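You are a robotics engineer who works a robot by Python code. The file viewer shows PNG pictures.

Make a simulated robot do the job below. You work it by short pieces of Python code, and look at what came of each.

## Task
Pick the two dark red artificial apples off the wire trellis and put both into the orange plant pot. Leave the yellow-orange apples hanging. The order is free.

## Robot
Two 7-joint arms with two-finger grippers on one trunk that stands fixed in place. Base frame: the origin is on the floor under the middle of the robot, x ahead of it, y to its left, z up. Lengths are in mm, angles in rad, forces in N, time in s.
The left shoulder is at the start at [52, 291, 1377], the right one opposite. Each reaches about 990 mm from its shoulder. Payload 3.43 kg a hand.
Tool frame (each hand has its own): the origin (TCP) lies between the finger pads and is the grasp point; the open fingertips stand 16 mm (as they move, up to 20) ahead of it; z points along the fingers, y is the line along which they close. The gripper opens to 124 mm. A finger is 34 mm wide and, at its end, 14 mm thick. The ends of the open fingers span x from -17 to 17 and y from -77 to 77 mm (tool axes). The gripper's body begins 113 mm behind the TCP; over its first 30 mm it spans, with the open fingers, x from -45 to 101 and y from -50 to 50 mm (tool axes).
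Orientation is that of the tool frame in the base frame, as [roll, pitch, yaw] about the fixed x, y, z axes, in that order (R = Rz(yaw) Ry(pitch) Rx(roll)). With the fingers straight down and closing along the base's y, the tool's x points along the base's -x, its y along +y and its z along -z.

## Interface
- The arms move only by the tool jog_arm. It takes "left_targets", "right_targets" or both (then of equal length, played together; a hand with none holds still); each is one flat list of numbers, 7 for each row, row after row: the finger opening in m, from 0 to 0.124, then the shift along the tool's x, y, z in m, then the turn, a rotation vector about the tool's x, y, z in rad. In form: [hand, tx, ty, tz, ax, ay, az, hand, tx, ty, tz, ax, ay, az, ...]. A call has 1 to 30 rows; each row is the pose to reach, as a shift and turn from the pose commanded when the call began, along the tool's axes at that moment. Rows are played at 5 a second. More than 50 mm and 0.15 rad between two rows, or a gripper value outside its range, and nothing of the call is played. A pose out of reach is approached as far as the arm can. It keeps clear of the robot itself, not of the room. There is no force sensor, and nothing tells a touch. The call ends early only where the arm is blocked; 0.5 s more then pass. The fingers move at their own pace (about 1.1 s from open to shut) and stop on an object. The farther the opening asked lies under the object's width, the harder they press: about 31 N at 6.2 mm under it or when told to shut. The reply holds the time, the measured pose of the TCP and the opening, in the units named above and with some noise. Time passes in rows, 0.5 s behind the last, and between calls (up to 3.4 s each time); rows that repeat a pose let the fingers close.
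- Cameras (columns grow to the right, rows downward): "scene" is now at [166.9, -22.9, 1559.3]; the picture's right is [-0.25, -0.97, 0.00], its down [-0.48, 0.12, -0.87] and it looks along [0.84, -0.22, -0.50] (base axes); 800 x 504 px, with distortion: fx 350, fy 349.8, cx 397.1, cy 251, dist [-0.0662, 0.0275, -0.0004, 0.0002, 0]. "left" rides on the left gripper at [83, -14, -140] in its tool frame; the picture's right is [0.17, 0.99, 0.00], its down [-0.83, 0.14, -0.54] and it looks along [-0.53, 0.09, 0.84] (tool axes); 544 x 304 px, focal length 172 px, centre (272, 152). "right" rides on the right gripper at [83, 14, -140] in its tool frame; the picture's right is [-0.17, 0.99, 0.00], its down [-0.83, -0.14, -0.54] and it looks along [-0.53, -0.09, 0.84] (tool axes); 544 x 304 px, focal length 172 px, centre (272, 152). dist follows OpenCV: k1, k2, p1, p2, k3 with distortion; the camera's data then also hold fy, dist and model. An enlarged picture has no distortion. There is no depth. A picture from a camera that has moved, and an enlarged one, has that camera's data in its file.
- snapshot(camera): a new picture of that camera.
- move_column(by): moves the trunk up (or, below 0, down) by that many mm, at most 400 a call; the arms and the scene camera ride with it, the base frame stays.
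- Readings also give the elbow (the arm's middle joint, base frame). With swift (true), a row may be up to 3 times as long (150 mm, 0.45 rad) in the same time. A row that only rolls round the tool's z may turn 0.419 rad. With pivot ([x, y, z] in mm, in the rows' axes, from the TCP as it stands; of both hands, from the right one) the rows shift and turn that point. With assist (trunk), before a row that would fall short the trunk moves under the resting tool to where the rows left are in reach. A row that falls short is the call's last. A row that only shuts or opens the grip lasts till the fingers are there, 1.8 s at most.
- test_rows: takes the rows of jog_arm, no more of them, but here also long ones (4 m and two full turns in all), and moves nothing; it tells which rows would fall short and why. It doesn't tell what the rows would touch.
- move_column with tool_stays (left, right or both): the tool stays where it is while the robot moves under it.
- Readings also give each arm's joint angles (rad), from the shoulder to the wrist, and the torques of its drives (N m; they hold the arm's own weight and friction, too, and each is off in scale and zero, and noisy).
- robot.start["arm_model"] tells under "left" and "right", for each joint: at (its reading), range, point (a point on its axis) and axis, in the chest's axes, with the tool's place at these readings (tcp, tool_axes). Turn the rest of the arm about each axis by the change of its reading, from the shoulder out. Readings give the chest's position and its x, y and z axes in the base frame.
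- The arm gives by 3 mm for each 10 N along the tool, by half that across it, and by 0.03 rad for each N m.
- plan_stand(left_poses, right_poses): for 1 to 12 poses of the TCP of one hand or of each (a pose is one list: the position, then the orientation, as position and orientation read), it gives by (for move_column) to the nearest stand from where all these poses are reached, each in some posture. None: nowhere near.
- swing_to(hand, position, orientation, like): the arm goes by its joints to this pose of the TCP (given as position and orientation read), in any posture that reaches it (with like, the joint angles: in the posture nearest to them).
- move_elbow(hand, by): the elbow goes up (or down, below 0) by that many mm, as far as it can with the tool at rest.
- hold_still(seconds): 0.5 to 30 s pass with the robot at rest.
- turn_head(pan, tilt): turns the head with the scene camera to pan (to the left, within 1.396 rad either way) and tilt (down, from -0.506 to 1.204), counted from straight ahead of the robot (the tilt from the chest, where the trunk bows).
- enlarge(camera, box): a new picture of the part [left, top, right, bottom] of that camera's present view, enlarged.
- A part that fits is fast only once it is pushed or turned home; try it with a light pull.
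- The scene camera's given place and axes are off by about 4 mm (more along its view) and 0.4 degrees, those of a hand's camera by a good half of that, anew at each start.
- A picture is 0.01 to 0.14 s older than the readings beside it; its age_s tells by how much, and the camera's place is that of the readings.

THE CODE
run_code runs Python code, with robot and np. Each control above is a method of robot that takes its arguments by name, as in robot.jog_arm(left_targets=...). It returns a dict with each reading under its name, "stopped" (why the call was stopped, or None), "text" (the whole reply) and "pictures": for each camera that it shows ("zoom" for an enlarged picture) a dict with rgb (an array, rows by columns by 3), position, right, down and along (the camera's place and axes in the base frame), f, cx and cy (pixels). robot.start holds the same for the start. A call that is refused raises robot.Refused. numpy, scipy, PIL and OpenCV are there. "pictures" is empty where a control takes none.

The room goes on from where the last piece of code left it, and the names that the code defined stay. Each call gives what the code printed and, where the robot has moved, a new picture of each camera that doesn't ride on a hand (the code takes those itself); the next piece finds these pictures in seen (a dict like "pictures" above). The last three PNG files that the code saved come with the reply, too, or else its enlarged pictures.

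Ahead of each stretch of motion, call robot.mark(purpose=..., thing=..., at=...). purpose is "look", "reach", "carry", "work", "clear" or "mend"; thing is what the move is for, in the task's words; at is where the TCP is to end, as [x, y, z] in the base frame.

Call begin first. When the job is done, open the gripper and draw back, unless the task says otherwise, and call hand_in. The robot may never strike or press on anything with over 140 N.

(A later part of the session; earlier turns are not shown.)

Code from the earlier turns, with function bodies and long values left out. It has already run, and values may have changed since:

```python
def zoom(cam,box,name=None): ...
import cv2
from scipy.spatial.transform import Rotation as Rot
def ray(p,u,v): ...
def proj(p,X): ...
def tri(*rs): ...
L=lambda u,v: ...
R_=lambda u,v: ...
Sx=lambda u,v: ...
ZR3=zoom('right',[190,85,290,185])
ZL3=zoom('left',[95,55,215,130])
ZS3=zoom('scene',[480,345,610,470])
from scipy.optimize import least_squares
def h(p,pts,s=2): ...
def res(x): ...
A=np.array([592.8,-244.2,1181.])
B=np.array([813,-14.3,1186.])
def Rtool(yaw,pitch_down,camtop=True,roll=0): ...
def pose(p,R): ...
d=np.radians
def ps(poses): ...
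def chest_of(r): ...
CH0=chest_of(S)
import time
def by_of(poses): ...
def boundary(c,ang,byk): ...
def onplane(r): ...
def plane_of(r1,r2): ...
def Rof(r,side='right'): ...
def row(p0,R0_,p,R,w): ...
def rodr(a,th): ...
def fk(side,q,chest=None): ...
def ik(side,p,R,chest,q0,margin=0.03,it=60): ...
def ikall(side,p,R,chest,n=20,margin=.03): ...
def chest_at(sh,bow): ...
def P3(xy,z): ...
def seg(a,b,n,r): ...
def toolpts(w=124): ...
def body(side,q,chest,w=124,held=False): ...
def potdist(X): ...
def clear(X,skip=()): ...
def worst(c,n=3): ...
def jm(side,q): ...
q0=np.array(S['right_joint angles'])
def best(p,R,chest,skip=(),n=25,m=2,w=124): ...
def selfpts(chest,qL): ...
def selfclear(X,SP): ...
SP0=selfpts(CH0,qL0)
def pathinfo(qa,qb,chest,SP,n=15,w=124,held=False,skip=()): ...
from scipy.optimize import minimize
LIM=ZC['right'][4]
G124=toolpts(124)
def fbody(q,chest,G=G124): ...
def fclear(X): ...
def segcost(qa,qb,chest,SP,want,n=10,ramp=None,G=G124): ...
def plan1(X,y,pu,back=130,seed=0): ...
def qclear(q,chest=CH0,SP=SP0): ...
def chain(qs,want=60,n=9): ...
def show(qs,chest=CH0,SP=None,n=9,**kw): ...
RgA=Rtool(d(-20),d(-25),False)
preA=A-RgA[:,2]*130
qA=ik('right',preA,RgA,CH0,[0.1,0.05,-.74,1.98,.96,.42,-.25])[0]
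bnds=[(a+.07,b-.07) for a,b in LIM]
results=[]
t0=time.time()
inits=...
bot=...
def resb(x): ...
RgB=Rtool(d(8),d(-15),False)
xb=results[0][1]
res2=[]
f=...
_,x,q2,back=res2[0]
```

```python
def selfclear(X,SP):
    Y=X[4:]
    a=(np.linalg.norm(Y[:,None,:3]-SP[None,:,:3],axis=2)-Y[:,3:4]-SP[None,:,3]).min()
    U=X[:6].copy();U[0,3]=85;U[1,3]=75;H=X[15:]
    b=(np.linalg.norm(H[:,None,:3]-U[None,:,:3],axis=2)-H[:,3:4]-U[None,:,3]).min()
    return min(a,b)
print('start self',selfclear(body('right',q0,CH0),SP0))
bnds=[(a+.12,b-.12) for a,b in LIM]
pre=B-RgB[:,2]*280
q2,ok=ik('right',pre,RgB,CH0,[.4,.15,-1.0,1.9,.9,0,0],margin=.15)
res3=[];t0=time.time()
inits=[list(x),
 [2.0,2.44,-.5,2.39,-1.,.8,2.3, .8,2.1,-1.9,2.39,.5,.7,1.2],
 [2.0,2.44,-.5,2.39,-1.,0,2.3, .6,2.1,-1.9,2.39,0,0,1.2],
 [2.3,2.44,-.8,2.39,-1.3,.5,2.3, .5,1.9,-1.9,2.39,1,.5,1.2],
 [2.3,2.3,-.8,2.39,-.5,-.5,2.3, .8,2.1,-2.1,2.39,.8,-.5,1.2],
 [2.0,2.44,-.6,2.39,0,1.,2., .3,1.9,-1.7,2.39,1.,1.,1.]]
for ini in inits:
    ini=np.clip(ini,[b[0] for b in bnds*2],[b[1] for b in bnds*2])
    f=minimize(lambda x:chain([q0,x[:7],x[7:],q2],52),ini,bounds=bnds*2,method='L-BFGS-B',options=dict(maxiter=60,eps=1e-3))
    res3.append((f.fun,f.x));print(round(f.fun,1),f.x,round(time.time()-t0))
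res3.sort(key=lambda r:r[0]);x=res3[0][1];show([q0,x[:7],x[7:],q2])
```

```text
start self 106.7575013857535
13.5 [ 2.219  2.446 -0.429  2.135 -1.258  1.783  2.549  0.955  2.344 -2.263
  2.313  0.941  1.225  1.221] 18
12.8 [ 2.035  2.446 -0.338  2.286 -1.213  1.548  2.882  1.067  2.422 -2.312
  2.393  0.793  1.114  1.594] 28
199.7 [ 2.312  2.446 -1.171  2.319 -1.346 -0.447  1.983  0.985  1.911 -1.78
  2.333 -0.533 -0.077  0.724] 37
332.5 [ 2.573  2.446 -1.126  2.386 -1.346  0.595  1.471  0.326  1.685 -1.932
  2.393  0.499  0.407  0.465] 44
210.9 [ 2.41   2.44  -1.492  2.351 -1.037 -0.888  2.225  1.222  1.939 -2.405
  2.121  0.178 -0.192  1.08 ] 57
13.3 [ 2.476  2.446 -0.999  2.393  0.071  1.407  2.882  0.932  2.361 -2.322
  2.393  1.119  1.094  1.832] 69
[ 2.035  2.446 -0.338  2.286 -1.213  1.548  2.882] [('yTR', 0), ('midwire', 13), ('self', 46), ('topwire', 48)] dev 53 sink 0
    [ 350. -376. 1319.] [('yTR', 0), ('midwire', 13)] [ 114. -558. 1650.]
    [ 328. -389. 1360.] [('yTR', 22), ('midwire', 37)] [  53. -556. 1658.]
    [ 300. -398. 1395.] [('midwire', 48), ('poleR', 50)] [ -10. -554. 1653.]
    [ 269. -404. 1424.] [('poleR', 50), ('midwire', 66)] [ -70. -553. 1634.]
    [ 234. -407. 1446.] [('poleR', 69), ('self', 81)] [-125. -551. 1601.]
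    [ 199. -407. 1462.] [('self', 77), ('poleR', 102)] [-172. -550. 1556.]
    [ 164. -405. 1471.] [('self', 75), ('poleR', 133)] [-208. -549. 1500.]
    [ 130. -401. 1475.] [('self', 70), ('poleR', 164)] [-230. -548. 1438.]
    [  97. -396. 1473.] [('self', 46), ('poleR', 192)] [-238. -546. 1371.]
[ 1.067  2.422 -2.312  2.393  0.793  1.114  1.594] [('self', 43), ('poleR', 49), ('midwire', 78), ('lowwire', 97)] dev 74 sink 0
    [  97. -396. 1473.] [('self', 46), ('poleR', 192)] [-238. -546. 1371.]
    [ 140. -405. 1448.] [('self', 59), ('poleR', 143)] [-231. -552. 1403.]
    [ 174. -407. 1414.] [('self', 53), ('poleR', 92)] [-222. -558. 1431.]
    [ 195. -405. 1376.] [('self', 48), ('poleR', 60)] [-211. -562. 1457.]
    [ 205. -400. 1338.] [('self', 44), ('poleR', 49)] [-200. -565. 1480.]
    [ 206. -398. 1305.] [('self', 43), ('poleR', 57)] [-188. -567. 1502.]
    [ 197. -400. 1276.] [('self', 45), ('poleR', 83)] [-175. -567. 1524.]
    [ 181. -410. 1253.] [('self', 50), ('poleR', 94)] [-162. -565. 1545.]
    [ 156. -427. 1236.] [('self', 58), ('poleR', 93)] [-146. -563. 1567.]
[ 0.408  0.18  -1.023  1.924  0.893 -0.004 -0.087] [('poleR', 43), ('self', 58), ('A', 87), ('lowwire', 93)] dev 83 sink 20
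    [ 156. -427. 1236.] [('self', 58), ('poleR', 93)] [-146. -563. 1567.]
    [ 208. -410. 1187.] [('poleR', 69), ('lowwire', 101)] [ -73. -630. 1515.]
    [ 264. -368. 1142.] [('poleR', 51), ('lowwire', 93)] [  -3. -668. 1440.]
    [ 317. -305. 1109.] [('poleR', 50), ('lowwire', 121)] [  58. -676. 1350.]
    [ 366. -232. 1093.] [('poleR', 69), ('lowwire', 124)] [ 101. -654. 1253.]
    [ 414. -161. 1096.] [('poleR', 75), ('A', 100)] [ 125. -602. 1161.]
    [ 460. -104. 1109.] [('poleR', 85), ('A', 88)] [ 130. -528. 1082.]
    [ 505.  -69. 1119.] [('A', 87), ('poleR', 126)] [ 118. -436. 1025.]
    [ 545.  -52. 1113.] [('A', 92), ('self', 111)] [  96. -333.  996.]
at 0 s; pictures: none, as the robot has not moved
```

```python
def segcost(qa,qb,chest,SP,want,n=10,ramp=None,G=G124,ws=45):
    c=0;ts=[]
    for s in np.linspace(0,1,n):
        X,t,_=fbody(qa+(qb-qa)*s,chest,G);ts.append(t)
        w=want if ramp is None else min(want,ramp+s*want*4)
        c+=(np.maximum(0,w-fclear(X))**2).sum()+max(0,ws-selfclear(X,SP))**2
    ts=np.array(ts);ta,tb=ts[0],ts[-1];u=np.clip((ts-ta)@(tb-ta)/((tb-ta)@(tb-ta)+1e-6),0,1)
    dev=np.linalg.norm(ts-ta-u[:,None]*(tb-ta),axis=1).max();sink=min(ta[2],tb[2])-ts[:,2].min()
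    return c/100+max(0,dev-130)**2/50+max(0,sink-15)**2/20+np.linalg.norm(np.diff(ts,axis=0),axis=1).sum()/200+np.linalg.norm(qb-qa)*.7
def endcost(q):
    t,Rt,_,_=fk('right',q,CH0);v=B-t;a=v@RgB[:,2];off=np.linalg.norm(v-a*RgB[:,2])
    return (off/40)**2+(np.linalg.norm(Rot.from_matrix(Rt@RgB.T).as_rotvec())/.2)**2+max(0,200-a)**2/400+a/200
bn3=bnds*2+[(a+.25,b-.25) for a,b in LIM]
out=[]
for _,xi in [res3[0],res3[1],res3[2]]:
    f=minimize(lambda x:chain([q0,x[:7],x[7:14],x[14:]],66,12)+endcost(x[14:]),np.r_[xi,q2],bounds=bn3,method='L-BFGS-B',options=dict(maxiter=70,eps=1e-3))
    out.append((f.fun,f.x));print(round(f.fun,1),f.x)
out.sort(key=lambda r:r[0]);x=out[0][1];show([q0,x[:7],x[7:14],x[14:]])
```

```text
15.6 [ 2.146  2.446 -0.037  2.316 -0.665  1.637  2.882  1.162  2.383 -2.213
  2.168  0.212  1.621  1.987  0.195  0.32  -1.187  2.046  1.016  0.228
 -0.124]
15.9 [ 2.234  2.446 -0.08   2.393 -0.133  1.43   2.882  1.111  2.446 -2.446
  2.393  1.209  1.284  2.625  0.178  0.307 -1.157  2.06   0.991  0.214
 -0.134]
15.9 [ 2.479  2.446 -0.51   2.215 -0.54   1.833  2.825  0.871  2.378 -1.985
  2.189  0.404  1.502  1.796  0.267  0.319 -1.262  2.044  1.1    0.187
 -0.124]
[ 2.146  2.446 -0.037  2.316 -0.665  1.637  2.882] [('yTR', 0), ('midwire', 13), ('self', 44), ('poleR', 53)] dev 88 sink 0
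    [ 350. -376. 1319.] [('yTR', 0), ('midwire', 13)] [ 114. -558. 1650.]
    [ 334. -366. 1372.] [('yTR', 30), ('midwire', 44)] [  48. -555. 1659.]
    [ 309. -357. 1419.] [('midwire', 60), ('yTR', 65)] [ -19. -553. 1652.]
    [ 275. -349. 1460.] [('midwire', 81), ('self', 93)] [ -83. -550. 1630.]
    [ 234. -342. 1492.] [('self', 88), ('midwire', 115)] [-140. -548. 1592.]
    [ 187. -337. 1513.] [('self', 83), ('poleR', 139)] [-188. -546. 1541.]
    [ 138. -333. 1523.] [('self', 74), ('poleR', 169)] [-222. -543. 1480.]
    [  89. -330. 1520.] [('self', 57), ('poleR', 202)] [-240. -541. 1411.]
    [  44. -330. 1505.] [('self', 44), ('poleR', 234)] [-242. -539. 1340.]
[ 1.162  2.383 -2.213  2.168  0.212  1.621  1.987] [('self', 44), ('poleR', 65), ('midwire', 81), ('lowwire', 125)] dev 123 sink 0
    [  44. -330. 1505.] [('self', 44), ('poleR', 234)] [-242. -539. 1340.]
    [  81. -352. 1502.] [('self', 45), ('poleR', 194)] [-236. -548. 1375.]
    [ 116. -374. 1485.] [('self', 45), ('poleR', 145)] [-227. -556. 1407.]
    [ 145. -395. 1453.] [('self', 45), ('poleR', 93)] [-216. -563. 1434.]
    [ 162. -413. 1409.] [('self', 45), ('poleR', 67)] [-204. -569. 1459.]
    [ 162. -425. 1358.] [('self', 44), ('poleR', 70)] [-191. -573. 1480.]
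    [ 144. -432. 1306.] [('self', 45), ('poleR', 101)] [-179. -575. 1500.]
    [ 107. -431. 1262.] [('self', 44), ('poleR', 155)] [-166. -576. 1520.]
    [  55. -422. 1232.] [('self', 46), ('poleR', 225)] [-153. -575. 1541.]
[ 0.195  0.32  -1.187  2.046  1.016  0.228 -0.124] [('self', 44), ('poleR', 63), ('lowwire', 142), ('A', 158)] dev 78 sink 6
    [  55. -422. 1232.] [('self', 46), ('poleR', 225)] [-153. -575. 1541.]
    [ 108. -407. 1179.] [('self', 76), ('poleR', 152)] [ -75. -633. 1503.]
    [ 160. -364. 1129.] [('poleR', 91), ('self', 116)] [  -4. -668. 1441.]
    [ 207. -298. 1092.] [('poleR', 70), ('self', 148)] [  52. -677. 1359.]
    [ 251. -221. 1074.] [('poleR', 77), ('lowwire', 145)] [  87. -660. 1268.]
    [ 293. -149. 1075.] [('poleR', 109), ('lowwire', 142)] [  97. -618. 1177.]
    [ 339.  -96. 1087.] [('poleR', 131), ('self', 153)] [  84. -555. 1097.]
    [ 384.  -72. 1094.] [('self', 106), ('A', 171)] [  53. -475. 1038.]
    [ 421.  -73. 1079.] [('self', 44), ('A', 158)] [  11. -384. 1005.]
at 0 s; pictures: none, as the robot has not moved
```

```python
def camfore(q):
    X,t,Rt=fbody(q,CH0);F=X[8:15];H=X[21:]
    return (np.linalg.norm(H[:,None,:3]-F[None,:,:3],axis=2)-H[:,3:4]-F[None,:,3]).min()
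for _,xx in out:
    qs=[q0,xx[:7],xx[7:14],xx[14:]]
    print([[int(camfore(a+(b-a)*s)) for s in np.linspace(0,1,6)] for a,b in zip(qs[:-1],qs[1:])])
xx=out[1][1];show([q0,xx[:7],xx[7:14],xx[14:]])
```

```text
[[59, 51, 43, 30, 17, 4], [4, 4, 6, 8, 7, 8], [8, 32, 44, 59, 73, 81]]
[[59, 49, 37, 20, 4, -15], [-15, -10, 3, 7, 12, 19], [19, 36, 49, 63, 75, 82]]
[[59, 54, 47, 40, 30, 20], [20, 22, 25, 27, 30, 33], [33, 44, 58, 65, 75, 81]]
[ 2.479  2.446 -0.51   2.215 -0.54   1.833  2.825] [('yTR', 0), ('midwire', 13), ('self', 45), ('topwire', 48)] dev 109 sink 0
    [ 350. -376. 1319.] [('yTR', 0), ('midwire', 13)] [ 114. -558. 1650.]
    [ 330. -372. 1375.] [('yTR', 29), ('midwire', 42)] [  37. -556. 1658.]
    [ 301. -368. 1426.] [('midwire', 59), ('poleR', 66)] [ -39. -555. 1644.]
    [ 261. -364. 1469.] [('poleR', 73), ('midwire', 83)] [-110. -554. 1609.]
    [ 213. -362. 1502.] [('self', 94), ('poleR', 104)] [-168. -553. 1555.]
    [ 158. -362. 1523.] [('self', 92), ('poleR', 140)] [-210. -553. 1487.]
    [ 101. -365. 1527.] [('self', 79), ('poleR', 175)] [-231. -552. 1408.]
    [  46. -371. 1514.] [('self', 62), ('poleR', 212)] [-229. -551. 1326.]
    [  -1. -380. 1484.] [('self', 45), ('poleR', 243)] [-203. -550. 1247.]
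[ 0.871  2.378 -1.985  2.189  0.404  1.502  1.796] [('self', 44), ('poleR', 65), ('midwire', 84), ('lowwire', 113)] dev 129 sink 0
    [  -1. -380. 1484.] [('self', 45), ('poleR', 243)] [-203. -550. 1247.]
    [  48. -396. 1490.] [('self', 61), ('poleR', 196)] [-218. -556. 1300.]
    [  95. -409. 1477.] [('self', 55), ('poleR', 148)] [-222. -562. 1352.]
    [ 134. -420. 1448.] [('self', 49), ('poleR', 97)] [-217. -566. 1402.]
    [ 159. -428. 1405.] [('self', 45), ('poleR', 69)] [-205. -571. 1449.]
    [ 167. -434. 1356.] [('self', 44), ('poleR', 67)] [-184. -574. 1492.]
    [ 156. -437. 1306.] [('self', 45), ('poleR', 88)] [-158. -576. 1531.]
    [ 126. -439. 1263.] [('self', 48), ('poleR', 127)] [-126. -578. 1565.]
    [  82. -439. 1232.] [('self', 53), ('poleR', 174)] [ -90. -579. 1593.]
[ 0.267  0.319 -1.262  2.044  1.1    0.187 -0.124] [('self', 44), ('poleR', 62), ('lowwire', 129), ('A', 154)] dev 80 sink 11
    [  82. -439. 1232.] [('self', 53), ('poleR', 174)] [ -90. -579. 1593.]
    [ 134. -414. 1175.] [('self', 88), ('poleR', 123)] [ -34. -635. 1530.]
    [ 184. -367. 1126.] [('poleR', 75), ('lowwire', 129)] [  15. -669. 1450.]
    [ 231. -304. 1092.] [('poleR', 66), ('self', 146)] [  53. -677. 1358.]
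    [ 275. -235. 1075.] [('poleR', 83), ('self', 148)] [  77. -659. 1264.]
    [ 317. -171. 1075.] [('poleR', 122), ('self', 150)] [  85. -618. 1174.]
    [ 358. -120. 1083.] [('poleR', 136), ('self', 152)] [  79. -555. 1096.]
    [ 396.  -87. 1089.] [('self', 103), ('A', 157)] [  60. -474. 1038.]
    [ 426.  -68. 1085.] [('self', 44), ('A', 154)] [  35. -383. 1003.]
at 0 s; pictures: none, as the robot has not moved
```

```python
bw=[list(b) for b in bnds];bw[5]=[-1.4,1.4];bw[6]=[-2.8,2.8];bw[4]=[-1.3,1.3]
bn3=bw*2+[(a+.25,b-.25) for a,b in LIM]
out2=[]
for _,xi in out:
    xi=np.clip(xi,[b[0] for b in bn3],[b[1] for b in bn3])
    f=minimize(lambda x:chain([q0,x[:7],x[7:14],x[14:]],64,12)+endcost(x[14:]),xi,bounds=bn3,method='L-BFGS-B',options=dict(maxiter=70,eps=1e-3))
    out2.append((f.fun,f.x));print(round(f.fun,1),f.x)
out2.sort(key=lambda r:r[0]);x=out2[0][1];VIA=[x[:7],x[7:14],x[14:]];show([q0]+VIA)
qs=[q0]+VIA
print([[int(camfore(a+(b-a)*s)) for s in np.linspace(0,1,6)] for a,b in zip(qs[:-1],qs[1:])])
for q in VIA:
    t,Rt,_,_=fk('right',q,CH0);print(t,ps([pose(t,Rt)]))
```

```text
15.4 [ 1.875  2.446  0.2    2.393 -0.649  1.4    2.8    1.48   2.442 -2.354
  2.32  -0.133  1.365  2.249  0.218  0.333 -1.217  2.078  1.046  0.183
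 -0.148]
15.0 [ 1.669  2.446  0.672  2.393 -0.992  1.4    2.8    1.523  2.329 -2.308
  2.379 -0.286  1.341  2.523  0.234  0.367 -1.257  2.079  1.063  0.197
 -0.165]
14.7 [ 1.671  2.446  0.516  2.393 -0.883  1.4    2.8    1.536  2.35  -2.396
  2.393  0.008  1.384  2.767  0.352  0.366 -1.39   2.072  1.216  0.126
 -0.118]
[ 1.671  2.446  0.516  2.393 -0.883  1.4    2.8  ] [('yTR', 0), ('midwire', 13), ('self', 45), ('poleR', 53)] dev 65 sink 0
    [ 350. -376. 1319.] [('yTR', 0), ('midwire', 13)] [ 114. -558. 1650.]
    [ 339. -361. 1366.] [('yTR', 29), ('midwire', 45)] [  63. -554. 1660.]
    [ 320. -348. 1410.] [('yTR', 56), ('midwire', 58)] [  11. -550. 1661.]
    [ 294. -337. 1447.] [('midwire', 72), ('yTR', 88)] [ -41. -546. 1652.]
    [ 262. -326. 1477.] [('self', 83), ('midwire', 102)] [ -91. -542. 1634.]
    [ 227. -317. 1500.] [('self', 76), ('midwire', 138)] [-137. -538. 1606.]
    [ 189. -310. 1514.] [('self', 70), ('poleR', 159)] [-178. -534. 1570.]
    [ 151. -304. 1519.] [('self', 64), ('poleR', 182)] [-212. -530. 1526.]
    [ 114. -299. 1516.] [('self', 45), ('poleR', 207)] [-238. -526. 1477.]
[ 1.536  2.35  -2.396  2.393  0.008  1.384  2.767] [('self', 45), ('poleR', 62), ('midwire', 77), ('lowwire', 113)] dev 93 sink 0
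    [ 114. -299. 1516.] [('self', 45), ('poleR', 207)] [-238. -526. 1477.]
    [ 145. -326. 1495.] [('self', 45), ('poleR', 168)] [-226. -538. 1483.]
    [ 169. -348. 1462.] [('self', 46), ('poleR', 135)] [-214. -550. 1484.]
    [ 183. -363. 1422.] [('self', 46), ('poleR', 85)] [-203. -561. 1482.]
    [ 188. -371. 1378.] [('self', 46), ('poleR', 63)] [-195. -571. 1475.]
    [ 182. -371. 1334.] [('self', 46), ('poleR', 64)] [-190. -578. 1468.]
    [ 167. -363. 1294.] [('self', 46), ('poleR', 82)] [-189. -582. 1459.]
    [ 143. -348. 1259.] [('self', 45), ('poleR', 122)] [-190. -582. 1452.]
    [ 114. -328. 1234.] [('self', 45), ('poleR', 178)] [-194. -580. 1448.]
[ 0.352  0.366 -1.39   2.072  1.216  0.126 -0.118] [('self', 44), ('poleR', 62), ('lowwire', 107), ('A', 154)] dev 57 sink 0
    [ 114. -328. 1234.] [('self', 45), ('poleR', 178)] [-194. -580. 1448.]
    [ 153. -323. 1193.] [('self', 69), ('poleR', 135)] [-109. -635. 1446.]
    [ 196. -298. 1155.] [('poleR', 95), ('self', 106)] [ -22. -668. 1414.]
    [ 240. -253. 1126.] [('poleR', 62), ('self', 131)] [  53. -677. 1357.]
    [ 281. -194. 1110.] [('poleR', 82), ('lowwire', 116)] [ 107. -661. 1280.]
    [ 320. -135. 1108.] [('poleR', 79), ('lowwire', 109)] [ 135. -622. 1196.]
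    [ 359.  -90. 1114.] [('poleR', 82), ('lowwire', 124)] [ 134. -562. 1115.]
    [ 396.  -70. 1110.] [('poleR', 115), ('self', 116)] [ 108. -487. 1049.]
    [ 421.  -71. 1084.] [('self', 44), ('A', 156)] [  63. -399. 1007.]
[[59, 54, 48, 41, 32, 22], [22, 23, 23, 23, 24, 24], [24, 40, 57, 66, 76, 83]]
[ 113.892 -299.045 1516.23 ] by: 0.0
[ 113.75  -328.095 1234.188] by: 0.0
[ 421.495  -71.073 1084.089] by: 0.0
at 0 s; pictures: scene
```

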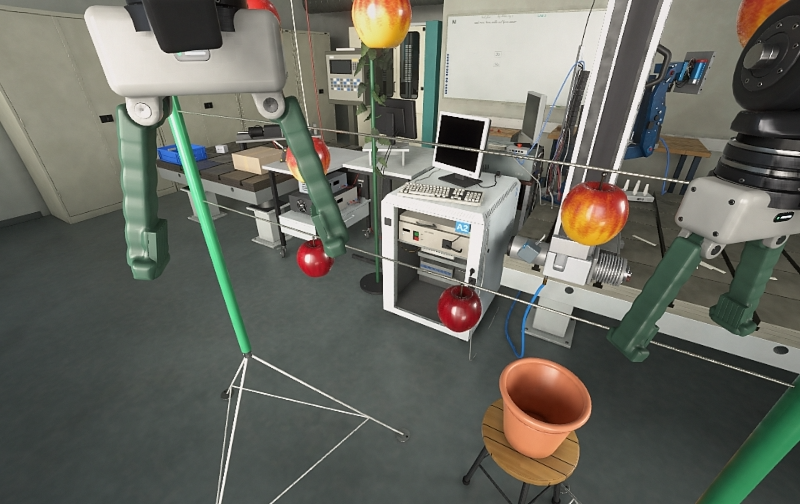

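```python
def swing(q,chest):
    t,Rt,_,_=fk('right',q,chest);ps_=pose(t,Rt)
    return robot.swing_to(hand='right',position=ps_[:3],orientation=ps_[3:],like=[float(v) for v in q])
robot.mark(purpose='reach',thing='dark red apple (far one)',at=[float(v) for v in B])
r=swing(VIA[0],CH0);print(r['text']);print(np.array(r['right_joint angles'])-VIA[0])
```

```text
time: 4.4
left_position: [432.2, 35.9, 1426.3]
left_orientation: [-3.141, 0.0, 3.142]
left_width: 124.1
left_joint angles: [2.932, 0.045, -1.878, 1.494, -1.461, 1.033, 2.909]
left_joint torques: [16.79, 4.71, 4.55, -7.9, -0.15, -0.14, 0.19]
left_elbow: [261.6, 279.3, 1699.4]
right_position: [113.8, -297.9, 1516.9]
right_orientation: [-3.013, 0.81, -2.762]
right_width: 123.8
right_joint angles: [1.412, 2.25, 0.937, 2.389, -1.262, 1.384, 2.775]
right_joint torques: [-13.08, 6.45, -1.9, -5.51, 0.41, -1.2, -0.1]
right_elbow: [-168.7, -573.4, 1519.4]
trunk travel left (down, up): [-525.0, 66.0]
chest position: [33.6, -0.1, 1383.7]
chest axes: [[0.9429, 0.0, -0.3329], [0.0, 1.0, -0.0001], [0.3329, 0.0, 0.9429]]
head pan, tilt: [-0.253, 0.518]
[-0.259 -0.196  0.421 -0.004 -0.379 -0.016 -0.025]
at 4 s; pictures: scene
```

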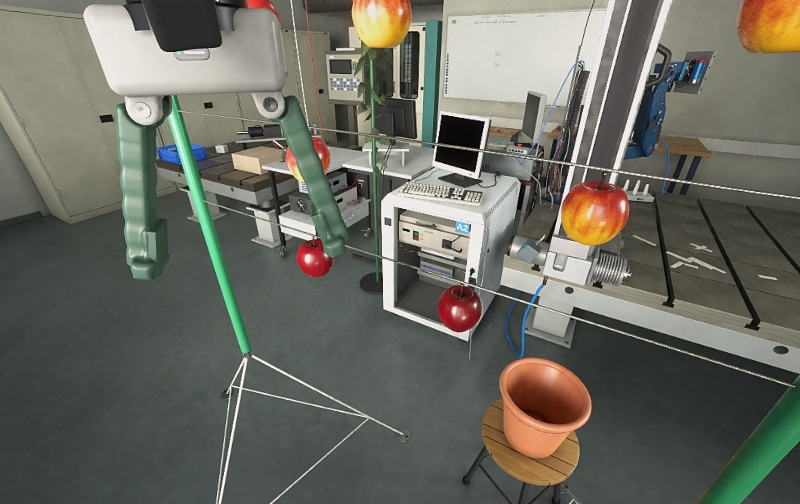

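```python
qc=np.array(r['right_joint angles']);CH=chest_of(r)
def manifold(q,chest,step=.12,n=12,margin=0.0):
    p,R,_,_=fk('right',q,chest);out=[(0,q)]
    for sg in(1,-1):
        qq=q.copy();prev=None
        for i in range(1,n+1):
            t,Rt,pts,axs=fk('right',qq,chest);J=np.vstack([np.cross(axs,t-pts).T/300,axs.T]);v=np.linalg.svd(J)[2][-1]
            if prev is None: v=v*np.sign(v[2])*sg
            else: v=v*np.sign(v@prev)
            prev=v;qn,ok=ik('right',p,R,chest,qq+v*step,margin=margin)
            if not ok or np.linalg.norm(qn-qq)<step*.3:break
            qq=qn;out.append((sg*i*step,qq))
    return sorted(out,key=lambda o:o[0])
print('via1 manifold')
for s,q in manifold(VIA[0],CH,.15,8):print('%.2f'%s,q,'jm %.2f'%jm('right',q))
print('via2')
for s,q in manifold(VIA[1],CH,.15,12):
    cl,dev,sink,_=pathinfo(qc,q,CH,SP0,21);cl2,dev2,sink2,_=pathinfo(q,VIA[2],CH,SP0,21)
    print('%.2f'%s,q,worst(cl,2),int(dev),'| next',worst(cl2,2))
```

```text
via1 manifold
-0.30 [ 1.744  2.566  0.355  2.395 -0.69   1.405  2.816] jm 0.00
-0.15 [ 1.712  2.506  0.431  2.394 -0.785  1.403  2.808] jm 0.06
0.00 [ 1.671  2.446  0.516  2.393 -0.883  1.4    2.8  ] jm 0.12
0.15 [ 1.622  2.391  0.606  2.392 -0.978  1.397  2.793] jm 0.12
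0.30 [ 1.567  2.341  0.699  2.391 -1.068  1.394  2.786] jm 0.12
0.45 [ 1.505  2.298  0.796  2.39  -1.153  1.391  2.78 ] jm 0.12
0.60 [ 1.438  2.261  0.896  2.389 -1.234  1.388  2.775] jm 0.12
0.75 [ 1.366  2.23   0.999  2.388 -1.309  1.385  2.77 ] jm 0.12
0.90 [ 1.29   2.205  1.103  2.387 -1.381  1.382  2.767] jm 0.08
1.05 [ 1.212  2.186  1.209  2.386 -1.45   1.378  2.763] jm 0.02
via2
-1.80 [ 0.354  1.845 -1.986  2.387  1.069  1.365  2.862] [('poleR', -43), ('midwire', -27)] 105 | next [('self', 44), ('A', 156)]
-1.65 [ 0.469  1.861 -2.066  2.388  1.017  1.367  2.859] [('poleR', -44), ('midwire', -27)] 104 | next [('self', 44), ('poleR', 149)]
-1.50 [ 0.584  1.882 -2.141  2.388  0.96   1.369  2.854] [('poleR', -49), ('midwire', -25)] 102 | next [('self', 44), ('poleR', 140)]
-1.35 [ 0.697  1.909 -2.209  2.389  0.896  1.371  2.849] [('poleR', -50), ('midwire', -23)] 101 | next [('self', 44), ('poleR', 131)]
-1.20 [ 0.808  1.941 -2.27   2.39   0.824  1.373  2.843] [('poleR', -48), ('midwire', -19)] 99 | next [('self', 44), ('poleR', 123)]
-1.05 [ 0.916  1.979 -2.321  2.39   0.743  1.375  2.836] [('poleR', -44), ('midwire', -21)] 98 | next [('self', 44), ('poleR', 115)]
-0.90 [ 1.02   2.022 -2.361  2.391  0.654  1.377  2.828] [('poleR', -36), ('midwire', -18)] 97 | next [('self', 44), ('poleR', 109)]
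-0.75 [ 1.118  2.071 -2.39   2.392  0.557  1.379  2.82 ] [('poleR', -25), ('midwire', -10)] 96 | next [('self', 44), ('poleR', 102)]
-0.60 [ 1.211  2.124 -2.408  2.392  0.454  1.381  2.81 ] [('poleR', -12), ('midwire', 1)] 95 | next [('self', 44), ('poleR', 97)]
-0.45 [ 1.298  2.179 -2.417  2.393  0.346  1.382  2.8  ] [('poleR', 0), ('midwire', 14)] 94 | next [('self', 44), ('poleR', 93)]
-0.30 [ 1.381  2.236 -2.417  2.393  0.236  1.383  2.789] [('poleR', 12), ('midwire', 28)] 93 | next [('self', 44), ('poleR', 84)]
-0.15 [ 1.46   2.293 -2.409  2.393  0.123  1.384  2.778] [('poleR', 26), ('midwire', 40)] 93 | next [('self', 44), ('poleR', 72)]
0.00 [ 1.536  2.35  -2.396  2.393  0.008  1.384  2.767] [('poleR', 39), ('self', 45)] 93 | next [('self', 44), ('poleR', 61)]
0.15 [ 1.61   2.407 -2.378  2.393 -0.107  1.384  2.756] [('self', 45), ('poleR', 52)] 94 | next [('self', 44), ('poleR', 50)]
0.30 [ 1.683  2.463 -2.357  2.393 -0.223  1.384  2.745] [('self', 45), ('poleR', 64)] 95 | next [('poleR', 39), ('self', 44)]
0.45 [ 1.754  2.517 -2.328  2.393 -0.34   1.382  2.733] [('self', 45), ('poleR', 74)] 96 | next [('poleR', 29), ('self', 44)]
0.60 [ 1.826  2.57  -2.3    2.392 -0.456  1.381  2.722] [('self', 45), ('poleR', 86)] 98 | next [('poleR', 20), ('self', 44)]
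at 4 s; pictures: none, as the robot has not moved
```

```python
def cart_from_joint(qs,chest,n=14):
    P=[]
    for a,b in zip(qs[:-1],qs[1:]):
        for s in np.linspace(0,1,n+1)[1:]:
            q=a+(b-a)*s;t,Rt,_,_=fk('right',q,chest);P.append((t,Rt,q))
    return P
f=minimize(lambda x:sum(segcost(a,b,CH,SP0,64,12) for a,b in((qc,x[:7]),(x[:7],x[7:])))+endcost(x[7:]),np.r_[VIA[1],VIA[2]],bounds=bw+[(a+.25,b-.25) for a,b in LIM],method='L-BFGS-B',options=dict(maxiter=70,eps=1e-3))
print(f.fun,f.x);V2,V3=f.x[:7],f.x[7:]
P=cart_from_joint([qc,V2,V3],CH,12)
q=qc.copy()
for t,Rt,qp in P:
    q,ok=ik('right',t,Rt,CH,q,margin=.01)
    M=manifold(qp,CH,.25,6);cs=[int(fclear(fbody(m,CH)[0]).min()) for s,m in M]
    print(ok,q,'P5',(t-245*Rt[:,2]).round(),'clr',int(fclear(fbody(q,CH)[0]).min()),'| s %.1f..%.1f'%(M[0][0],M[-1][0]),cs)
```

```text
12.106649415439714 [ 1.652  2.446 -2.445  2.393 -0.264  1.38   2.73   0.346  0.393 -1.402
  2.085  1.214  0.14  -0.099]
True [ 1.325  2.197  0.822  2.388 -1.312  1.378  2.763] P5 [  -5. -367. 1694.] clr 179 | s -0.8..0.8 [179, 179, 179, 179, 179, 179, 179]
True [ 1.267  2.109  0.7    2.386 -1.382  1.371  2.75 ] P5 [  48. -406. 1687.] clr 156 | s -0.8..0.8 [156, 156, 156, 156, 156, 156, 156]
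True [ 1.286  1.998  0.523  2.384 -1.456  1.364  2.738] P5 [  94. -450. 1664.] clr 135 | s -0.5..0.8 [135, 135, 135, 135, 135, 135]
True [ 1.501  1.941  0.127  2.384 -1.456  1.361  2.727] P5 [ 129. -495. 1626.] clr 97 | s -0.5..0.8 [97, 97, 97, 97, 97, 97]
True [ 1.825  1.93  -0.365  2.383 -1.456  1.358  2.716] P5 [ 153. -536. 1575.] clr 73 | s -0.5..0.8 [72, 72, 72, 72, 72, 72]
True [ 2.061  2.017 -0.808  2.384 -1.391  1.359  2.708] P5 [ 163. -571. 1514.] clr 62 | s -0.8..1.0 [62, 62, 62, 62, 62, 62, 62, 62]
True [ 2.11   2.156 -1.115  2.386 -1.261  1.363  2.705] P5 [ 160. -597. 1446.] clr 61 | s -0.8..1.2 [61, 61, 61, 61, 61, 61, 61, 61, 61]
True [ 2.139  2.28  -1.38   2.386 -1.174  1.364  2.7  ] P5 [ 144. -610. 1375.] clr 71 | s -1.2..1.5 [71, 71, 71, 71, 71, 71, 71, 71, 71, 71, 71, 71]
True [ 2.161  2.403 -1.618  2.387 -1.118  1.364  2.692] P5 [ 116. -608. 1306.] clr 92 | s -1.2..1.5 [92, 92, 92, 92, 92, 92, 92, 92, 92, 92, 92, 92]
True [ 2.175  2.534 -1.828  2.387 -1.093  1.364  2.682] P5 [  79. -593. 1242.] clr 122 | s -1.5..1.2 [122, 122, 122, 122, 122, 122, 122, 122, 122, 122, 122, 122]
True [ 1.876  2.548 -2.11   2.391 -0.68   1.375  2.704] P5 [  36. -562. 1188.] clr 158 | s -1.5..0.5 [158, 158, 158, 158, 158, 158, 158, 158, 158]
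True [ 1.777  2.556 -2.387  2.392 -0.483  1.377  2.71 ] P5 [ -11. -520. 1146.] clr 202 | s -1.5..0.2 [202, 202, 202, 202, 202, 202, 202, 202]
True [ 1.785  2.435 -2.317  2.366 -0.495  1.271  2.454] P5 [  26. -542. 1149.] clr 170 | s -1.5..1.0 [170, 170, 170, 170, 170, 170, 170, 170, 170, 170, 170]
True [ 1.83   2.306 -2.308  2.339 -0.491  1.166  2.198] P5 [  69. -549. 1143.] clr 141 | s -1.5..1.5 [141, 141, 141, 141, 141, 141, 141, 141, 141, 141, 141, 141, 141]
True [ 1.919  2.173 -2.381  2.314 -0.451  1.063  1.945] P5 [ 111. -541. 1129.] clr 112 | s -1.5..1.5 [112, 112, 112, 112, 112, 112, 112, 112, 112, 112, 112, 112, 112]
True [ 2.034  2.018 -2.556  2.29  -0.31   0.965  1.706] P5 [ 150. -518. 1109.] clr 79 | s -1.5..1.5 [79, 79, 79, 79, 79, 79, 79, 79, 79, 79, 79, 79, 79]
True [ 1.602  1.6   -2.489  2.265  0.328  0.864  1.547] P5 [ 180. -482. 1084.] clr 61 | s -0.8..1.5 [61, 61, 61, 61, 61, 61, 61, 61, 61, 61]
True [ 1.519  1.335 -2.556  2.235  0.671  0.747  1.347] P5 [ 201. -436. 1059.] clr 73 | s -1.0..1.5 [73, 73, 73, 73, 73, 73, 73, 73, 73, 73, 72]
True [ 1.373  1.114 -2.497  2.201  0.934  0.622  1.135] P5 [ 213. -383. 1037.] clr 38 | s -1.0..1.5 [30, 49, 61, 70, 76, 81, 86, 88, 90, 92, 92]
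True [ 1.231  0.935 -2.395  2.169  1.127  0.497  0.909] P5 [ 215. -326. 1020.] clr 0 | s -1.2..1.5 [-35, -11, 19, 45, 62, 77, 90, 100, 110, 117, 124, 128]
True [ 1.101  0.774 -2.285  2.136  1.294  0.37   0.677] P5 [ 211. -269. 1011.] clr -23 | s -1.2..1.5 [-48, -35, -5, 25, 54, 82, 107, 125, 143, 157, 170, 179]
True [ 0.981  0.625 -2.172  2.104  1.447  0.242  0.441] P5 [ 203. -214. 1008.] clr -2 | s -1.0..1.5 [-4, 7, 33, 64, 95, 126, 159, 171, 171, 171, 171]
True [ 0.761  0.526 -1.905  2.083  1.455  0.153  0.189] P5 [ 192. -164. 1012.] clr 58 | s -0.8..1.5 [57, 72, 100, 133, 160, 160, 160, 160, 160, 160]
True [ 0.536  0.398 -1.647  2.065  1.453  0.074 -0.066] P5 [ 181. -120. 1021.] clr 137 | s -0.5..1.5 [135, 155, 159, 159, 159, 159, 159, 159, 159]
at 4 s; pictures: none, as the robot has not moved
```

```python
from scipy.interpolate import CubicSpline
from scipy.spatial.transform import Slerp
lo=LIM[:,0];hi=LIM[:,1]
def trajres(x,qa,chest,SP,K,want=75,M=26):
    Q=np.vstack([qa,x.reshape(K,7)]);cs=CubicSpline(np.linspace(0,1,K+1),Q,bc_type='natural');q=cs(np.linspace(0,1,M))
    res=[np.diff(q,axis=0).ravel()*4,np.diff(q,2,axis=0).ravel()*6]
    ts=[];cl=[]
    for qq in q[1:]:
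        X,t,Rt=fbody(qq,chest);ts.append(t)
        F=X[8:15];H=X[21:];cf=(np.linalg.norm(H[:,None,:3]-F[None,:,:3],axis=2)-H[:,3:4]-F[None,:,3]).min()
        cl+=[max(0,want-fclear(X).min())/10,max(0,42-selfclear(X,SP))/8,max(0,20-cf)/8]
    mg=np.array([.2,.2,.2,.12,.2,.2,.2])
    res+=[cl,np.diff(ts,axis=0).ravel()/100,np.maximum(0,lo+mg-q).ravel()*15,np.maximum(0,q-hi+mg).ravel()*15]
    t,Rt,_,_=fk('right',q[-1],chest)
    res+=[(t-(B-RgB[:,2]*300))/15,Rot.from_matrix(Rt@RgB.T).as_rotvec()*8]
    return np.concatenate(res)
K=6
ini=np.array([qc+(V2-qc)*s for s in(1/3,2/3,.95)]+[V2+(V3-V2)*s for s in(1/3,2/3,1)])
t0=time.time();f=least_squares(trajres,ini.ravel(),args=(qc,CH,SP0,K),diff_step=None,max_nfev=40);print(time.time()-t0,f.cost)
cs=CubicSpline(np.linspace(0,1,K+1),np.vstack([qc,f.x.reshape(K,7)]),bc_type='natural')
q=qc.copy()
for s in np.linspace(0,1,27)[1:]:
    qp=cs(s);t,Rt,_,_=fk('right',qp,CH);q,ok=ik('right',t,Rt,CH,q,margin=.01)
    M=manifold(qp,CH,.3,4);cl=[int(fclear(fbody(m,CH)[0]).min()) for _,m in M]
    print('%.2f'%s,qp.round(2),'P5',(t-245*Rt[:,2]).round(),'| sim',int(ok),q.round(2),int(fclear(fbody(q,CH)[0]).min()),'|',min(cl),max(cl))
```

```text
13.39414358139038 14.830375290540873
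0.04 [ 1.41  2.27  0.7   2.39 -1.26  1.36  2.7 ] P5 [  -9. -365. 1692.] | sim 1 [ 1.34  2.22  0.81  2.39 -1.35  1.36  2.7 ] 172 | 172 172
0.08 [ 1.41  2.29  0.46  2.39 -1.27  1.34  2.63] P5 [  39. -401. 1687.] | sim 1 [ 1.29  2.18  0.68  2.39 -1.45  1.33  2.62] 140 | 140 140
0.12 [ 1.41  2.31  0.23  2.39 -1.27  1.31  2.55] P5 [  80. -440. 1669.] | sim 1 [ 1.34  2.19  0.4   2.39 -1.45  1.31  2.54] 115 | 115 115
0.15 [ 1.41  2.33  0.01  2.39 -1.27  1.29  2.47] P5 [ 112. -478. 1641.] | sim 1 [ 1.39  2.2   0.14  2.39 -1.45  1.28  2.46] 100 | 100 100
0.19 [ 1.4   2.35 -0.21  2.39 -1.26  1.27  2.39] P5 [ 134. -514. 1604.] | sim 1 [ 1.43  2.21 -0.11  2.39 -1.45  1.26  2.38] 83 | 83 83
0.23 [ 1.38  2.37 -0.41  2.39 -1.25  1.25  2.29] P5 [ 147. -545. 1563.] | sim 1 [ 1.46  2.23 -0.34  2.39 -1.46  1.24  2.29] 75 | 75 75
0.27 [ 1.35  2.38 -0.6   2.39 -1.23  1.22  2.2 ] P5 [ 154. -570. 1517.] | sim 1 [ 1.48  2.23 -0.56  2.39 -1.46  1.21  2.19] 73 | 73 73
0.31 [ 1.3   2.37 -0.77  2.39 -1.18  1.2   2.09] P5 [ 158. -588. 1470.] | sim 1 [ 1.51  2.22 -0.76  2.39 -1.46  1.19  2.08] 73 | 73 73
0.35 [ 1.23  2.35 -0.93  2.39 -1.1   1.17  1.99] P5 [ 161. -599. 1420.] | sim 1 [ 1.53  2.21 -0.95  2.39 -1.43  1.15  1.97] 74 | 74 74
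0.38 [ 1.14  2.3  -1.07  2.39 -1.    1.13  1.87] P5 [ 163. -601. 1369.] | sim 1 [ 1.53  2.18 -1.15  2.39 -1.37  1.11  1.86] 74 | 74 74
0.42 [ 1.04  2.24 -1.19  2.39 -0.87  1.09  1.76] P5 [ 163. -596. 1318.] | sim 1 [ 1.54  2.14 -1.34  2.39 -1.29  1.07  1.74] 75 | 75 75
0.46 [ 0.94  2.16 -1.29  2.39 -0.73  1.04  1.64] P5 [ 159. -585. 1270.] | sim 1 [ 1.55  2.1  -1.53  2.39 -1.18  1.02  1.62] 74 | 74 74
0.50 [ 0.84  2.07 -1.36  2.39 -0.58  0.98  1.53] P5 [ 154. -567. 1227.] | sim 1 [ 1.56  2.05 -1.71  2.39 -1.04  0.97  1.5 ] 74 | 74 74
0.54 [ 0.77  1.97 -1.41  2.39 -0.44  0.92  1.41] P5 [ 152. -545. 1191.] | sim 1 [ 1.58  1.99 -1.88  2.39 -0.88  0.91  1.39] 74 | 74 74
0.58 [ 0.71  1.86 -1.43  2.39 -0.3   0.86  1.29] P5 [ 155. -519. 1159.] | sim 1 [ 1.6   1.91 -2.05  2.39 -0.68  0.85  1.27] 74 | 74 74
0.62 [ 0.66  1.75 -1.44  2.38 -0.17  0.79  1.18] P5 [ 161. -491. 1132.] | sim 1 [ 1.63  1.8  -2.22  2.38 -0.44  0.79  1.16] 75 | 75 75
0.65 [ 0.62  1.63 -1.43  2.37 -0.04  0.72  1.06] P5 [ 172. -461. 1108.] | sim 1 [ 1.65  1.65 -2.39  2.37 -0.14  0.72  1.06] 74 | 74 74
0.69 [ 0.59  1.5  -1.41  2.34  0.08  0.65  0.95] P5 [ 185. -430. 1086.] | sim 1 [ 1.61  1.46 -2.51  2.34  0.22  0.65  0.96] 76 | 75 75
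0.73 [ 0.56  1.37 -1.38  2.3   0.2   0.58  0.83] P5 [ 200. -399. 1065.] | sim 1 [ 1.49  1.27 -2.51  2.3   0.55  0.57  0.87] 60 | 67 81
0.77 [ 0.54  1.23 -1.35  2.25  0.32  0.5   0.72] P5 [ 217. -365. 1047.] | sim 1 [ 1.37  1.11 -2.43  2.24  0.8   0.47  0.79] 32 | 49 94
0.81 [ 0.52  1.09 -1.31  2.2   0.43  0.43  0.6 ] P5 [ 233. -328. 1032.] | sim 1 [ 1.26  0.98 -2.33  2.18  0.99  0.37  0.69] 7 | 26 116
0.85 [ 0.5   0.94 -1.27  2.15  0.53  0.35  0.49] P5 [ 249. -288. 1022.] | sim 1 [ 1.18  0.85 -2.23  2.12  1.15  0.26  0.6 ] -21 | -4 145
0.88 [ 0.48  0.79 -1.24  2.1   0.64  0.27  0.37] P5 [ 264. -245. 1017.] | sim 1 [ 1.1   0.73 -2.12  2.06  1.28  0.14  0.5 ] -33 | -26 127
0.92 [ 0.47  0.63 -1.2   2.05  0.74  0.19  0.25] P5 [ 277. -199. 1017.] | sim 1 [ 1.04  0.6  -2.02  2.    1.39  0.02  0.39] -10 | -10 109
0.96 [ 0.46  0.46 -1.17  2.    0.84  0.11  0.14] P5 [ 287. -153. 1024.] | sim 1 [ 0.97  0.48 -1.88  1.94  1.46 -0.09  0.28] 29 | 28 98
1.00 [ 0.45  0.3  -1.13  1.95  0.94  0.02  0.02] P5 [ 297. -108. 1036.] | sim 1 [ 0.85  0.36 -1.68  1.89  1.46 -0.16  0.15] 78 | 78 95
at 4 s; pictures: none, as the robot has not moved
```

```python
def nullv(q,chest):
    t,Rt,pts,axs=fk('right',q,chest);J=np.vstack([np.cross(axs,t-pts).T/300,axs.T])
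    v=np.array([(-1)**i*np.linalg.det(np.delete(J,i,1)) for i in range(7)]);return v/np.linalg.norm(v)
def trajres2(x,qa,chest,SP,K,wn=40,want=75,M=26):
    base=trajres(x,qa,chest,SP,K,want,M)
    Q=np.vstack([qa,x.reshape(K,7)]);cs=CubicSpline(np.linspace(0,1,K+1),Q,bc_type='natural');q=cs(np.linspace(0,1,M))
    return np.r_[base,[wn*nullv((a+b)/2,chest)@(b-a) for a,b in zip(q[:-1],q[1:])]]
x0=f.x.copy();t0=time.time()
for wn in (12,40):
    f2=least_squares(trajres2,x0,args=(qc,CH,SP0,K,wn),max_nfev=40);x0=f2.x;print(time.time()-t0,f2.cost)
cs=CubicSpline(np.linspace(0,1,K+1),np.vstack([qc,f2.x.reshape(K,7)]),bc_type='natural')
def report(cs,qa,n=27):
    q=qa.copy()
    for s in np.linspace(0,1,n)[1:]:
        qp=cs(s);t,Rt,Pp,_=fk('right',qp,CH);q,ok=ik('right',t,Rt,CH,q,margin=.01)
        M=manifold(qp,CH,.3,3);cl=[int(fclear(fbody(m,CH)[0]).min()) for _,m in M]
        print('%.2f'%s,qp.round(2),'P5',(t-245*Rt[:,2]).round(),'T',t.round(),'| sim',int(ok),q[:3].round(2),int(fclear(fbody(q,CH)[0]).min()),'|',min(cl),max(cl))
report(cs,qc)
```

```text
15.93787693977356 21.495927071746824
32.83218431472778 25.052946457621644
0.04 [ 1.3   2.25  0.87  2.22 -1.21  1.4   2.66] P5 [ -38. -357. 1738.] T [ 116. -281. 1563.] | sim 1 [1.3  2.25 0.89] 220 | 220 220
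0.08 [ 1.21  2.25  0.8   2.07 -1.17  1.42  2.55] P5 [  -4. -388. 1783.] T [ 129. -279. 1609.] | sim 1 [1.2  2.25 0.82] 210 | 210 210
0.12 [ 1.14  2.26  0.71  1.95 -1.14  1.44  2.43] P5 [  34. -422. 1811.] T [ 152. -290. 1642.] | sim 1 [1.12 2.25 0.74] 185 | 185 185
0.15 [ 1.11  2.28  0.58  1.87 -1.13  1.47  2.3 ] P5 [  69. -455. 1820.] T [ 177. -312. 1654.] | sim 1 [1.09 2.27 0.62] 155 | 155 155
0.19 [ 1.14  2.32  0.41  1.86 -1.15  1.5   2.16] P5 [  93. -486. 1809.] T [ 193. -340. 1641.] | sim 1 [1.12 2.3  0.45] 119 | 119 119
0.23 [ 1.2   2.36  0.2   1.9  -1.18  1.53  2.02] P5 [ 106. -519. 1779.] T [ 197. -371. 1606.] | sim 1 [1.18 2.34 0.25] 93 | 93 93
0.27 [ 1.28  2.39 -0.04  1.97 -1.22  1.55  1.88] P5 [ 112. -557. 1729.] T [ 192. -403. 1555.] | sim 1 [1.26 2.36 0.01] 76 | 76 76
0.31 [ 1.35  2.41 -0.3   2.06 -1.26  1.55  1.75] P5 [ 120. -596. 1660.] T [ 183. -430. 1491.] | sim 1 [ 1.35  2.35 -0.24] 71 | 70 71
0.35 [ 1.39  2.39 -0.57  2.14 -1.29  1.51  1.64] P5 [ 133. -629. 1575.] T [ 174. -446. 1418.] | sim 1 [ 1.43  2.31 -0.52] 70 | 70 70
0.38 [ 1.38  2.33 -0.84  2.2  -1.29  1.43  1.55] P5 [ 149. -648. 1479.] T [ 162. -448. 1338.] | sim 1 [ 1.47  2.26 -0.83] 71 | 71 71
0.42 [ 1.33  2.25 -1.11  2.24 -1.27  1.32  1.48] P5 [ 157. -648. 1381.] T [ 139. -436. 1259.] | sim 1 [ 1.48  2.2  -1.13] 77 | 77 77
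0.46 [ 1.28  2.14 -1.35  2.27 -1.21  1.2   1.41] P5 [ 153. -629. 1291.] T [ 104. -410. 1192.] | sim 1 [ 1.45  2.12 -1.41] 85 | 85 91
0.50 [ 1.22  2.02 -1.55  2.3  -1.12  1.08  1.34] P5 [ 141. -599. 1217.] T [  67. -377. 1142.] | sim 1 [ 1.42  2.02 -1.66] 77 | 77 82
0.54 [ 1.18  1.89 -1.72  2.31 -0.99  0.98  1.26] P5 [ 130. -561. 1163.] T [  41. -340. 1107.] | sim 1 [ 1.4   1.91 -1.86] 73 | 72 76
0.58 [ 1.15  1.76 -1.84  2.32 -0.83  0.89  1.16] P5 [ 126. -522. 1122.] T [  31. -300. 1080.] | sim 1 [ 1.4   1.78 -2.03] 72 | 71 74
0.62 [ 1.12  1.63 -1.92  2.33 -0.64  0.8   1.06] P5 [ 127. -483. 1092.] T [  36. -258. 1059.] | sim 1 [ 1.38  1.64 -2.16] 74 | 74 75
0.65 [ 1.07  1.51 -1.96  2.32 -0.43  0.73  0.96] P5 [ 132. -444. 1067.] T [  54. -213. 1042.] | sim 1 [ 1.34  1.49 -2.25] 82 | 82 82
0.69 [ 1.01  1.38 -1.97  2.3  -0.2   0.65  0.86] P5 [ 137. -407. 1046.] T [  82. -169. 1029.] | sim 1 [ 1.26  1.35 -2.28] 85 | 76 95
0.73 [ 0.93  1.26 -1.96  2.27  0.03  0.58  0.76] P5 [ 141. -371. 1026.] T [ 119. -128. 1020.] | sim 1 [ 1.16  1.22 -2.26] 78 | 47 109
0.77 [ 0.84  1.14 -1.92  2.23  0.25  0.5   0.66] P5 [ 147. -335. 1009.] T [ 165.  -91. 1016.] | sim 1 [ 1.04  1.1  -2.2 ] 67 | 11 125
0.81 [ 0.76  1.02 -1.86  2.19  0.46  0.42  0.57] P5 [ 157. -298.  996.] T [ 220.  -63. 1017.] | sim 1 [ 0.94  0.98 -2.12] 52 | -15 142
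0.85 [ 0.69  0.9  -1.78  2.14  0.65  0.34  0.47] P5 [ 174. -260.  989.] T [ 281.  -43. 1026.] | sim 1 [ 0.86  0.86 -2.02] 39 | -27 158
0.88 [ 0.66  0.77 -1.69  2.09  0.81  0.25  0.38] P5 [ 199. -219.  989.] T [ 346.  -31. 1042.] | sim 1 [ 0.81  0.74 -1.91] 33 | -16 175
0.92 [ 0.64  0.63 -1.59  2.04  0.95  0.15  0.28] P5 [ 229. -179.  997.] T [ 412.  -30. 1064.] | sim 1 [ 0.79  0.61 -1.8 ] 39 | 11 187
0.96 [ 0.63  0.49 -1.49  1.98  1.07  0.05  0.18] P5 [ 263. -141. 1014.] T [ 472.  -39. 1088.] | sim 1 [ 0.77  0.49 -1.68] 59 | 41 138
1.00 [ 0.63  0.35 -1.38  1.93  1.19 -0.05  0.08] P5 [ 295. -107. 1035.] T [ 524.  -57. 1107.] | sim 1 [ 0.76  0.36 -1.56] 90 | 79 96
at 4 s; pictures: none, as the robot has not moved
```

```python
cs1=CubicSpline(np.linspace(0,1,K+1),np.vstack([qc,f.x.reshape(K,7)]),bc_type='natural')
def resample(poses,dmax=44,amax=.135,ease=True):
    # poses: dense list of (p,R,w); returns rows spaced within limits, with soft start and end
    c=[0]
    for (p1,R1,_),(p2,R2,_) in zip(poses[:-1],poses[1:]):
        c.append(c[-1]+max(np.linalg.norm(p2-p1)/dmax,np.linalg.norm(Rot.from_matrix(R1.T@R2).as_rotvec())/amax,1e-6))
    c=np.array(c);tot=c[-1]
    n=int(np.ceil(tot+(1 if ease else 0)));wts=np.ones(n)
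    if ease and n>2:wts[0]=wts[-1]=.5
    u=np.cumsum(wts)/wts.sum()*tot
    sl=Slerp(c,Rot.from_matrix([p[1] for p in poses]));Pp=np.array([p[0] for p in poses]);W=[p[2] for p in poses]
    return [(np.array([np.interp(v,c,Pp[:,i]) for i in range(3)]),sl(min(v,tot)).as_matrix(),float(np.interp(v,c,W))) for v in u]
def mkrows(rd,poses):
    p0=np.array(rd['right_position']);R0=Rof(rd);o=[]
    for p,R,w in poses:o+=row(p0,R0,p,R,w)
    return [float(v) for v in o]
dense=[fk('right',cs1(s),CH)[:2]+(.124,) for s in np.linspace(0,.54,60)]
dense[0]=(np.array(r['right_position']),Rof(r),.124)
PS=resample(dense);rows=mkrows(r,PS);print(len(PS),np.array(rows).reshape(-1,7)[[0,-1]])
print(robot.test_rows(right_targets=rows)['text'])
```

```text
17 [[ 0.124 -0.001 -0.012  0.009 -0.017  0.047  0.04 ]
 [ 0.124  0.299  0.02   0.27  -1.292  0.404  0.344]]
every row is in reach
at 4 s; pictures: scene
```

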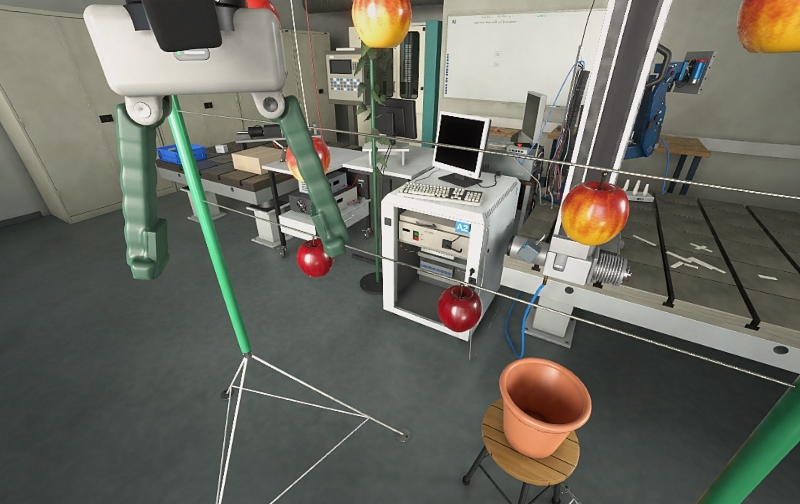

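```python
r=robot.jog_arm(right_targets=rows);print(r['text'])
q=qc.copy()
for p,R,w in PS:q,ok=ik('right',p,R,CH,q,margin=.01)
print('sim',q,'plan',cs1(.54))
```

```text
time: 8.2
left_position: [432.0, 35.7, 1426.5]
left_orientation: [-3.141, 0.0, 3.142]
left_width: 124.1
left_joint angles: [2.929, 0.045, -1.878, 1.496, -1.459, 1.031, 2.913]
left_joint torques: [16.29, 5.19, 4.47, -7.45, -0.12, -0.22, 0.18]
left_elbow: [261.6, 279.3, 1699.4]
right_position: [106.7, -314.8, 1114.0]
right_orientation: [1.893, 0.317, -2.849]
right_width: 123.8
right_joint angles: [1.342, 1.962, -1.761, 2.386, -0.745, 0.923, 1.388]
right_joint torques: [-1.74, 14.08, 3.86, 3.44, 0.28, 1.58, -0.14]
right_elbow: [-51.0, -658.8, 1436.0]
right joints allow a turn about the tool's z of: [1.571, -4.363]
trunk travel left (down, up): [-525.0, 66.0]
chest position: [31.5, -0.6, 1384.0]
chest axes: [[0.9437, 0.0, -0.3307], [0.0, 1.0, 0.0001], [0.3307, -0.0001, 0.9437]]
head pan, tilt: [-0.253, 0.518]
sim [ 1.573  1.99  -1.885  2.392 -0.868  0.912  1.384] plan [ 0.764  1.967 -1.409  2.395 -0.437  0.921  1.404]
at 8 s; pictures: scene
```

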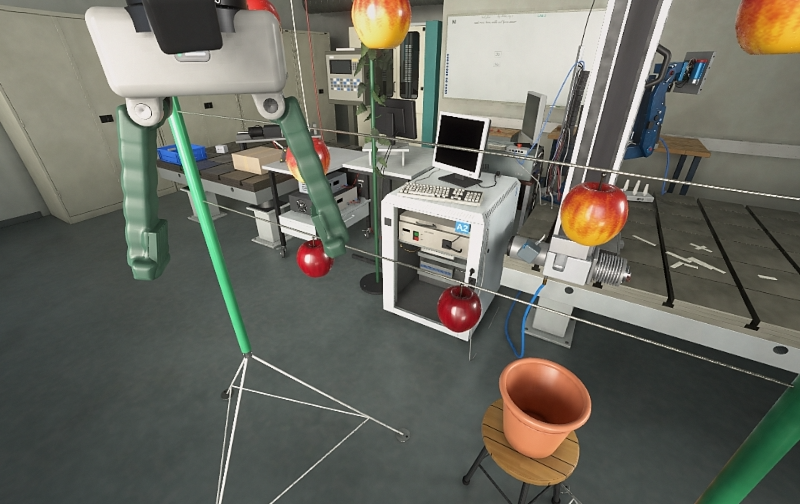

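```python
qc2=np.array(r['right_joint angles']);CH=chest_of(r);mid=(lo+hi)/2;rngw=hi-lo
def step(q,p,R,chest,law,g):
    for it in range(2):
        t,Rt,pts,axs=fk('right',q,chest);J=np.vstack([np.cross(axs,t-pts).T/300,axs.T])
        e=np.r_[(p-t)/300,cv2.Rodrigues(R@Rt.T)[0].ravel()]
        Ji=J.T@np.linalg.inv(J@J.T+1e-4*np.eye(6));dq=Ji@e
        if it==0 and law:
            if law==1:b=-(q-mid)/(rngw/2)**2
            elif law==2:b=np.maximum(0,lo+.4-q)-np.maximum(0,q-hi+.4)
            elif law==3:b=-((q-mid)/(rngw/2))**3
            dq=dq+g*(b-Ji@(J@b))
        q=q+dq
    return q
for law in(0,1,2,3):
    for g in((0,) if law==0 else (.03,.1,.3,.6)):
        q=qc.copy()
        for p,R,w in PS:q=step(q,p,R,CH,law,g)
        print(law,g,q)
print(qc2)
```

```text
0 0 [ 1.977  2.061 -2.086  2.388 -1.123  0.901  1.38 ]
1 0.03 [ 1.829  2.027 -2.018  2.389 -1.021  0.905  1.384]
1 0.1 [ 1.576  1.985 -1.886  2.391 -0.866  0.911  1.39 ]
1 0.3 [ 1.04   1.954 -1.57   2.393 -0.58   0.918  1.404]
1 0.6 [ 0.718  1.967 -1.377  2.394 -0.412  0.921  1.413]
2 0.03 [ 1.89   2.04  -2.047  2.389 -1.062  0.904  1.382]
2 0.1 [ 1.765  2.014 -1.987  2.389 -0.98   0.907  1.385]
2 0.3 [ 1.439  1.97  -1.808  2.391 -0.789  0.913  1.394]
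2 0.6 [ 1.314  1.961 -1.735  2.392 -0.722  0.915  1.397]
3 0.03 [ 1.79   2.019 -1.999  2.389 -0.996  0.906  1.385]
3 0.1 [ 1.467  1.973 -1.825  2.391 -0.804  0.912  1.393]
3 0.3 [ 1.111  1.954 -1.613  2.393 -0.617  0.917  1.402]
3 0.6 [ 0.946  1.955 -1.513  2.393 -0.532  0.919  1.407]
[ 1.342  1.962 -1.761  2.386 -0.745  0.923  1.388]
at 8 s; pictures: none, as the robot has not moved
```

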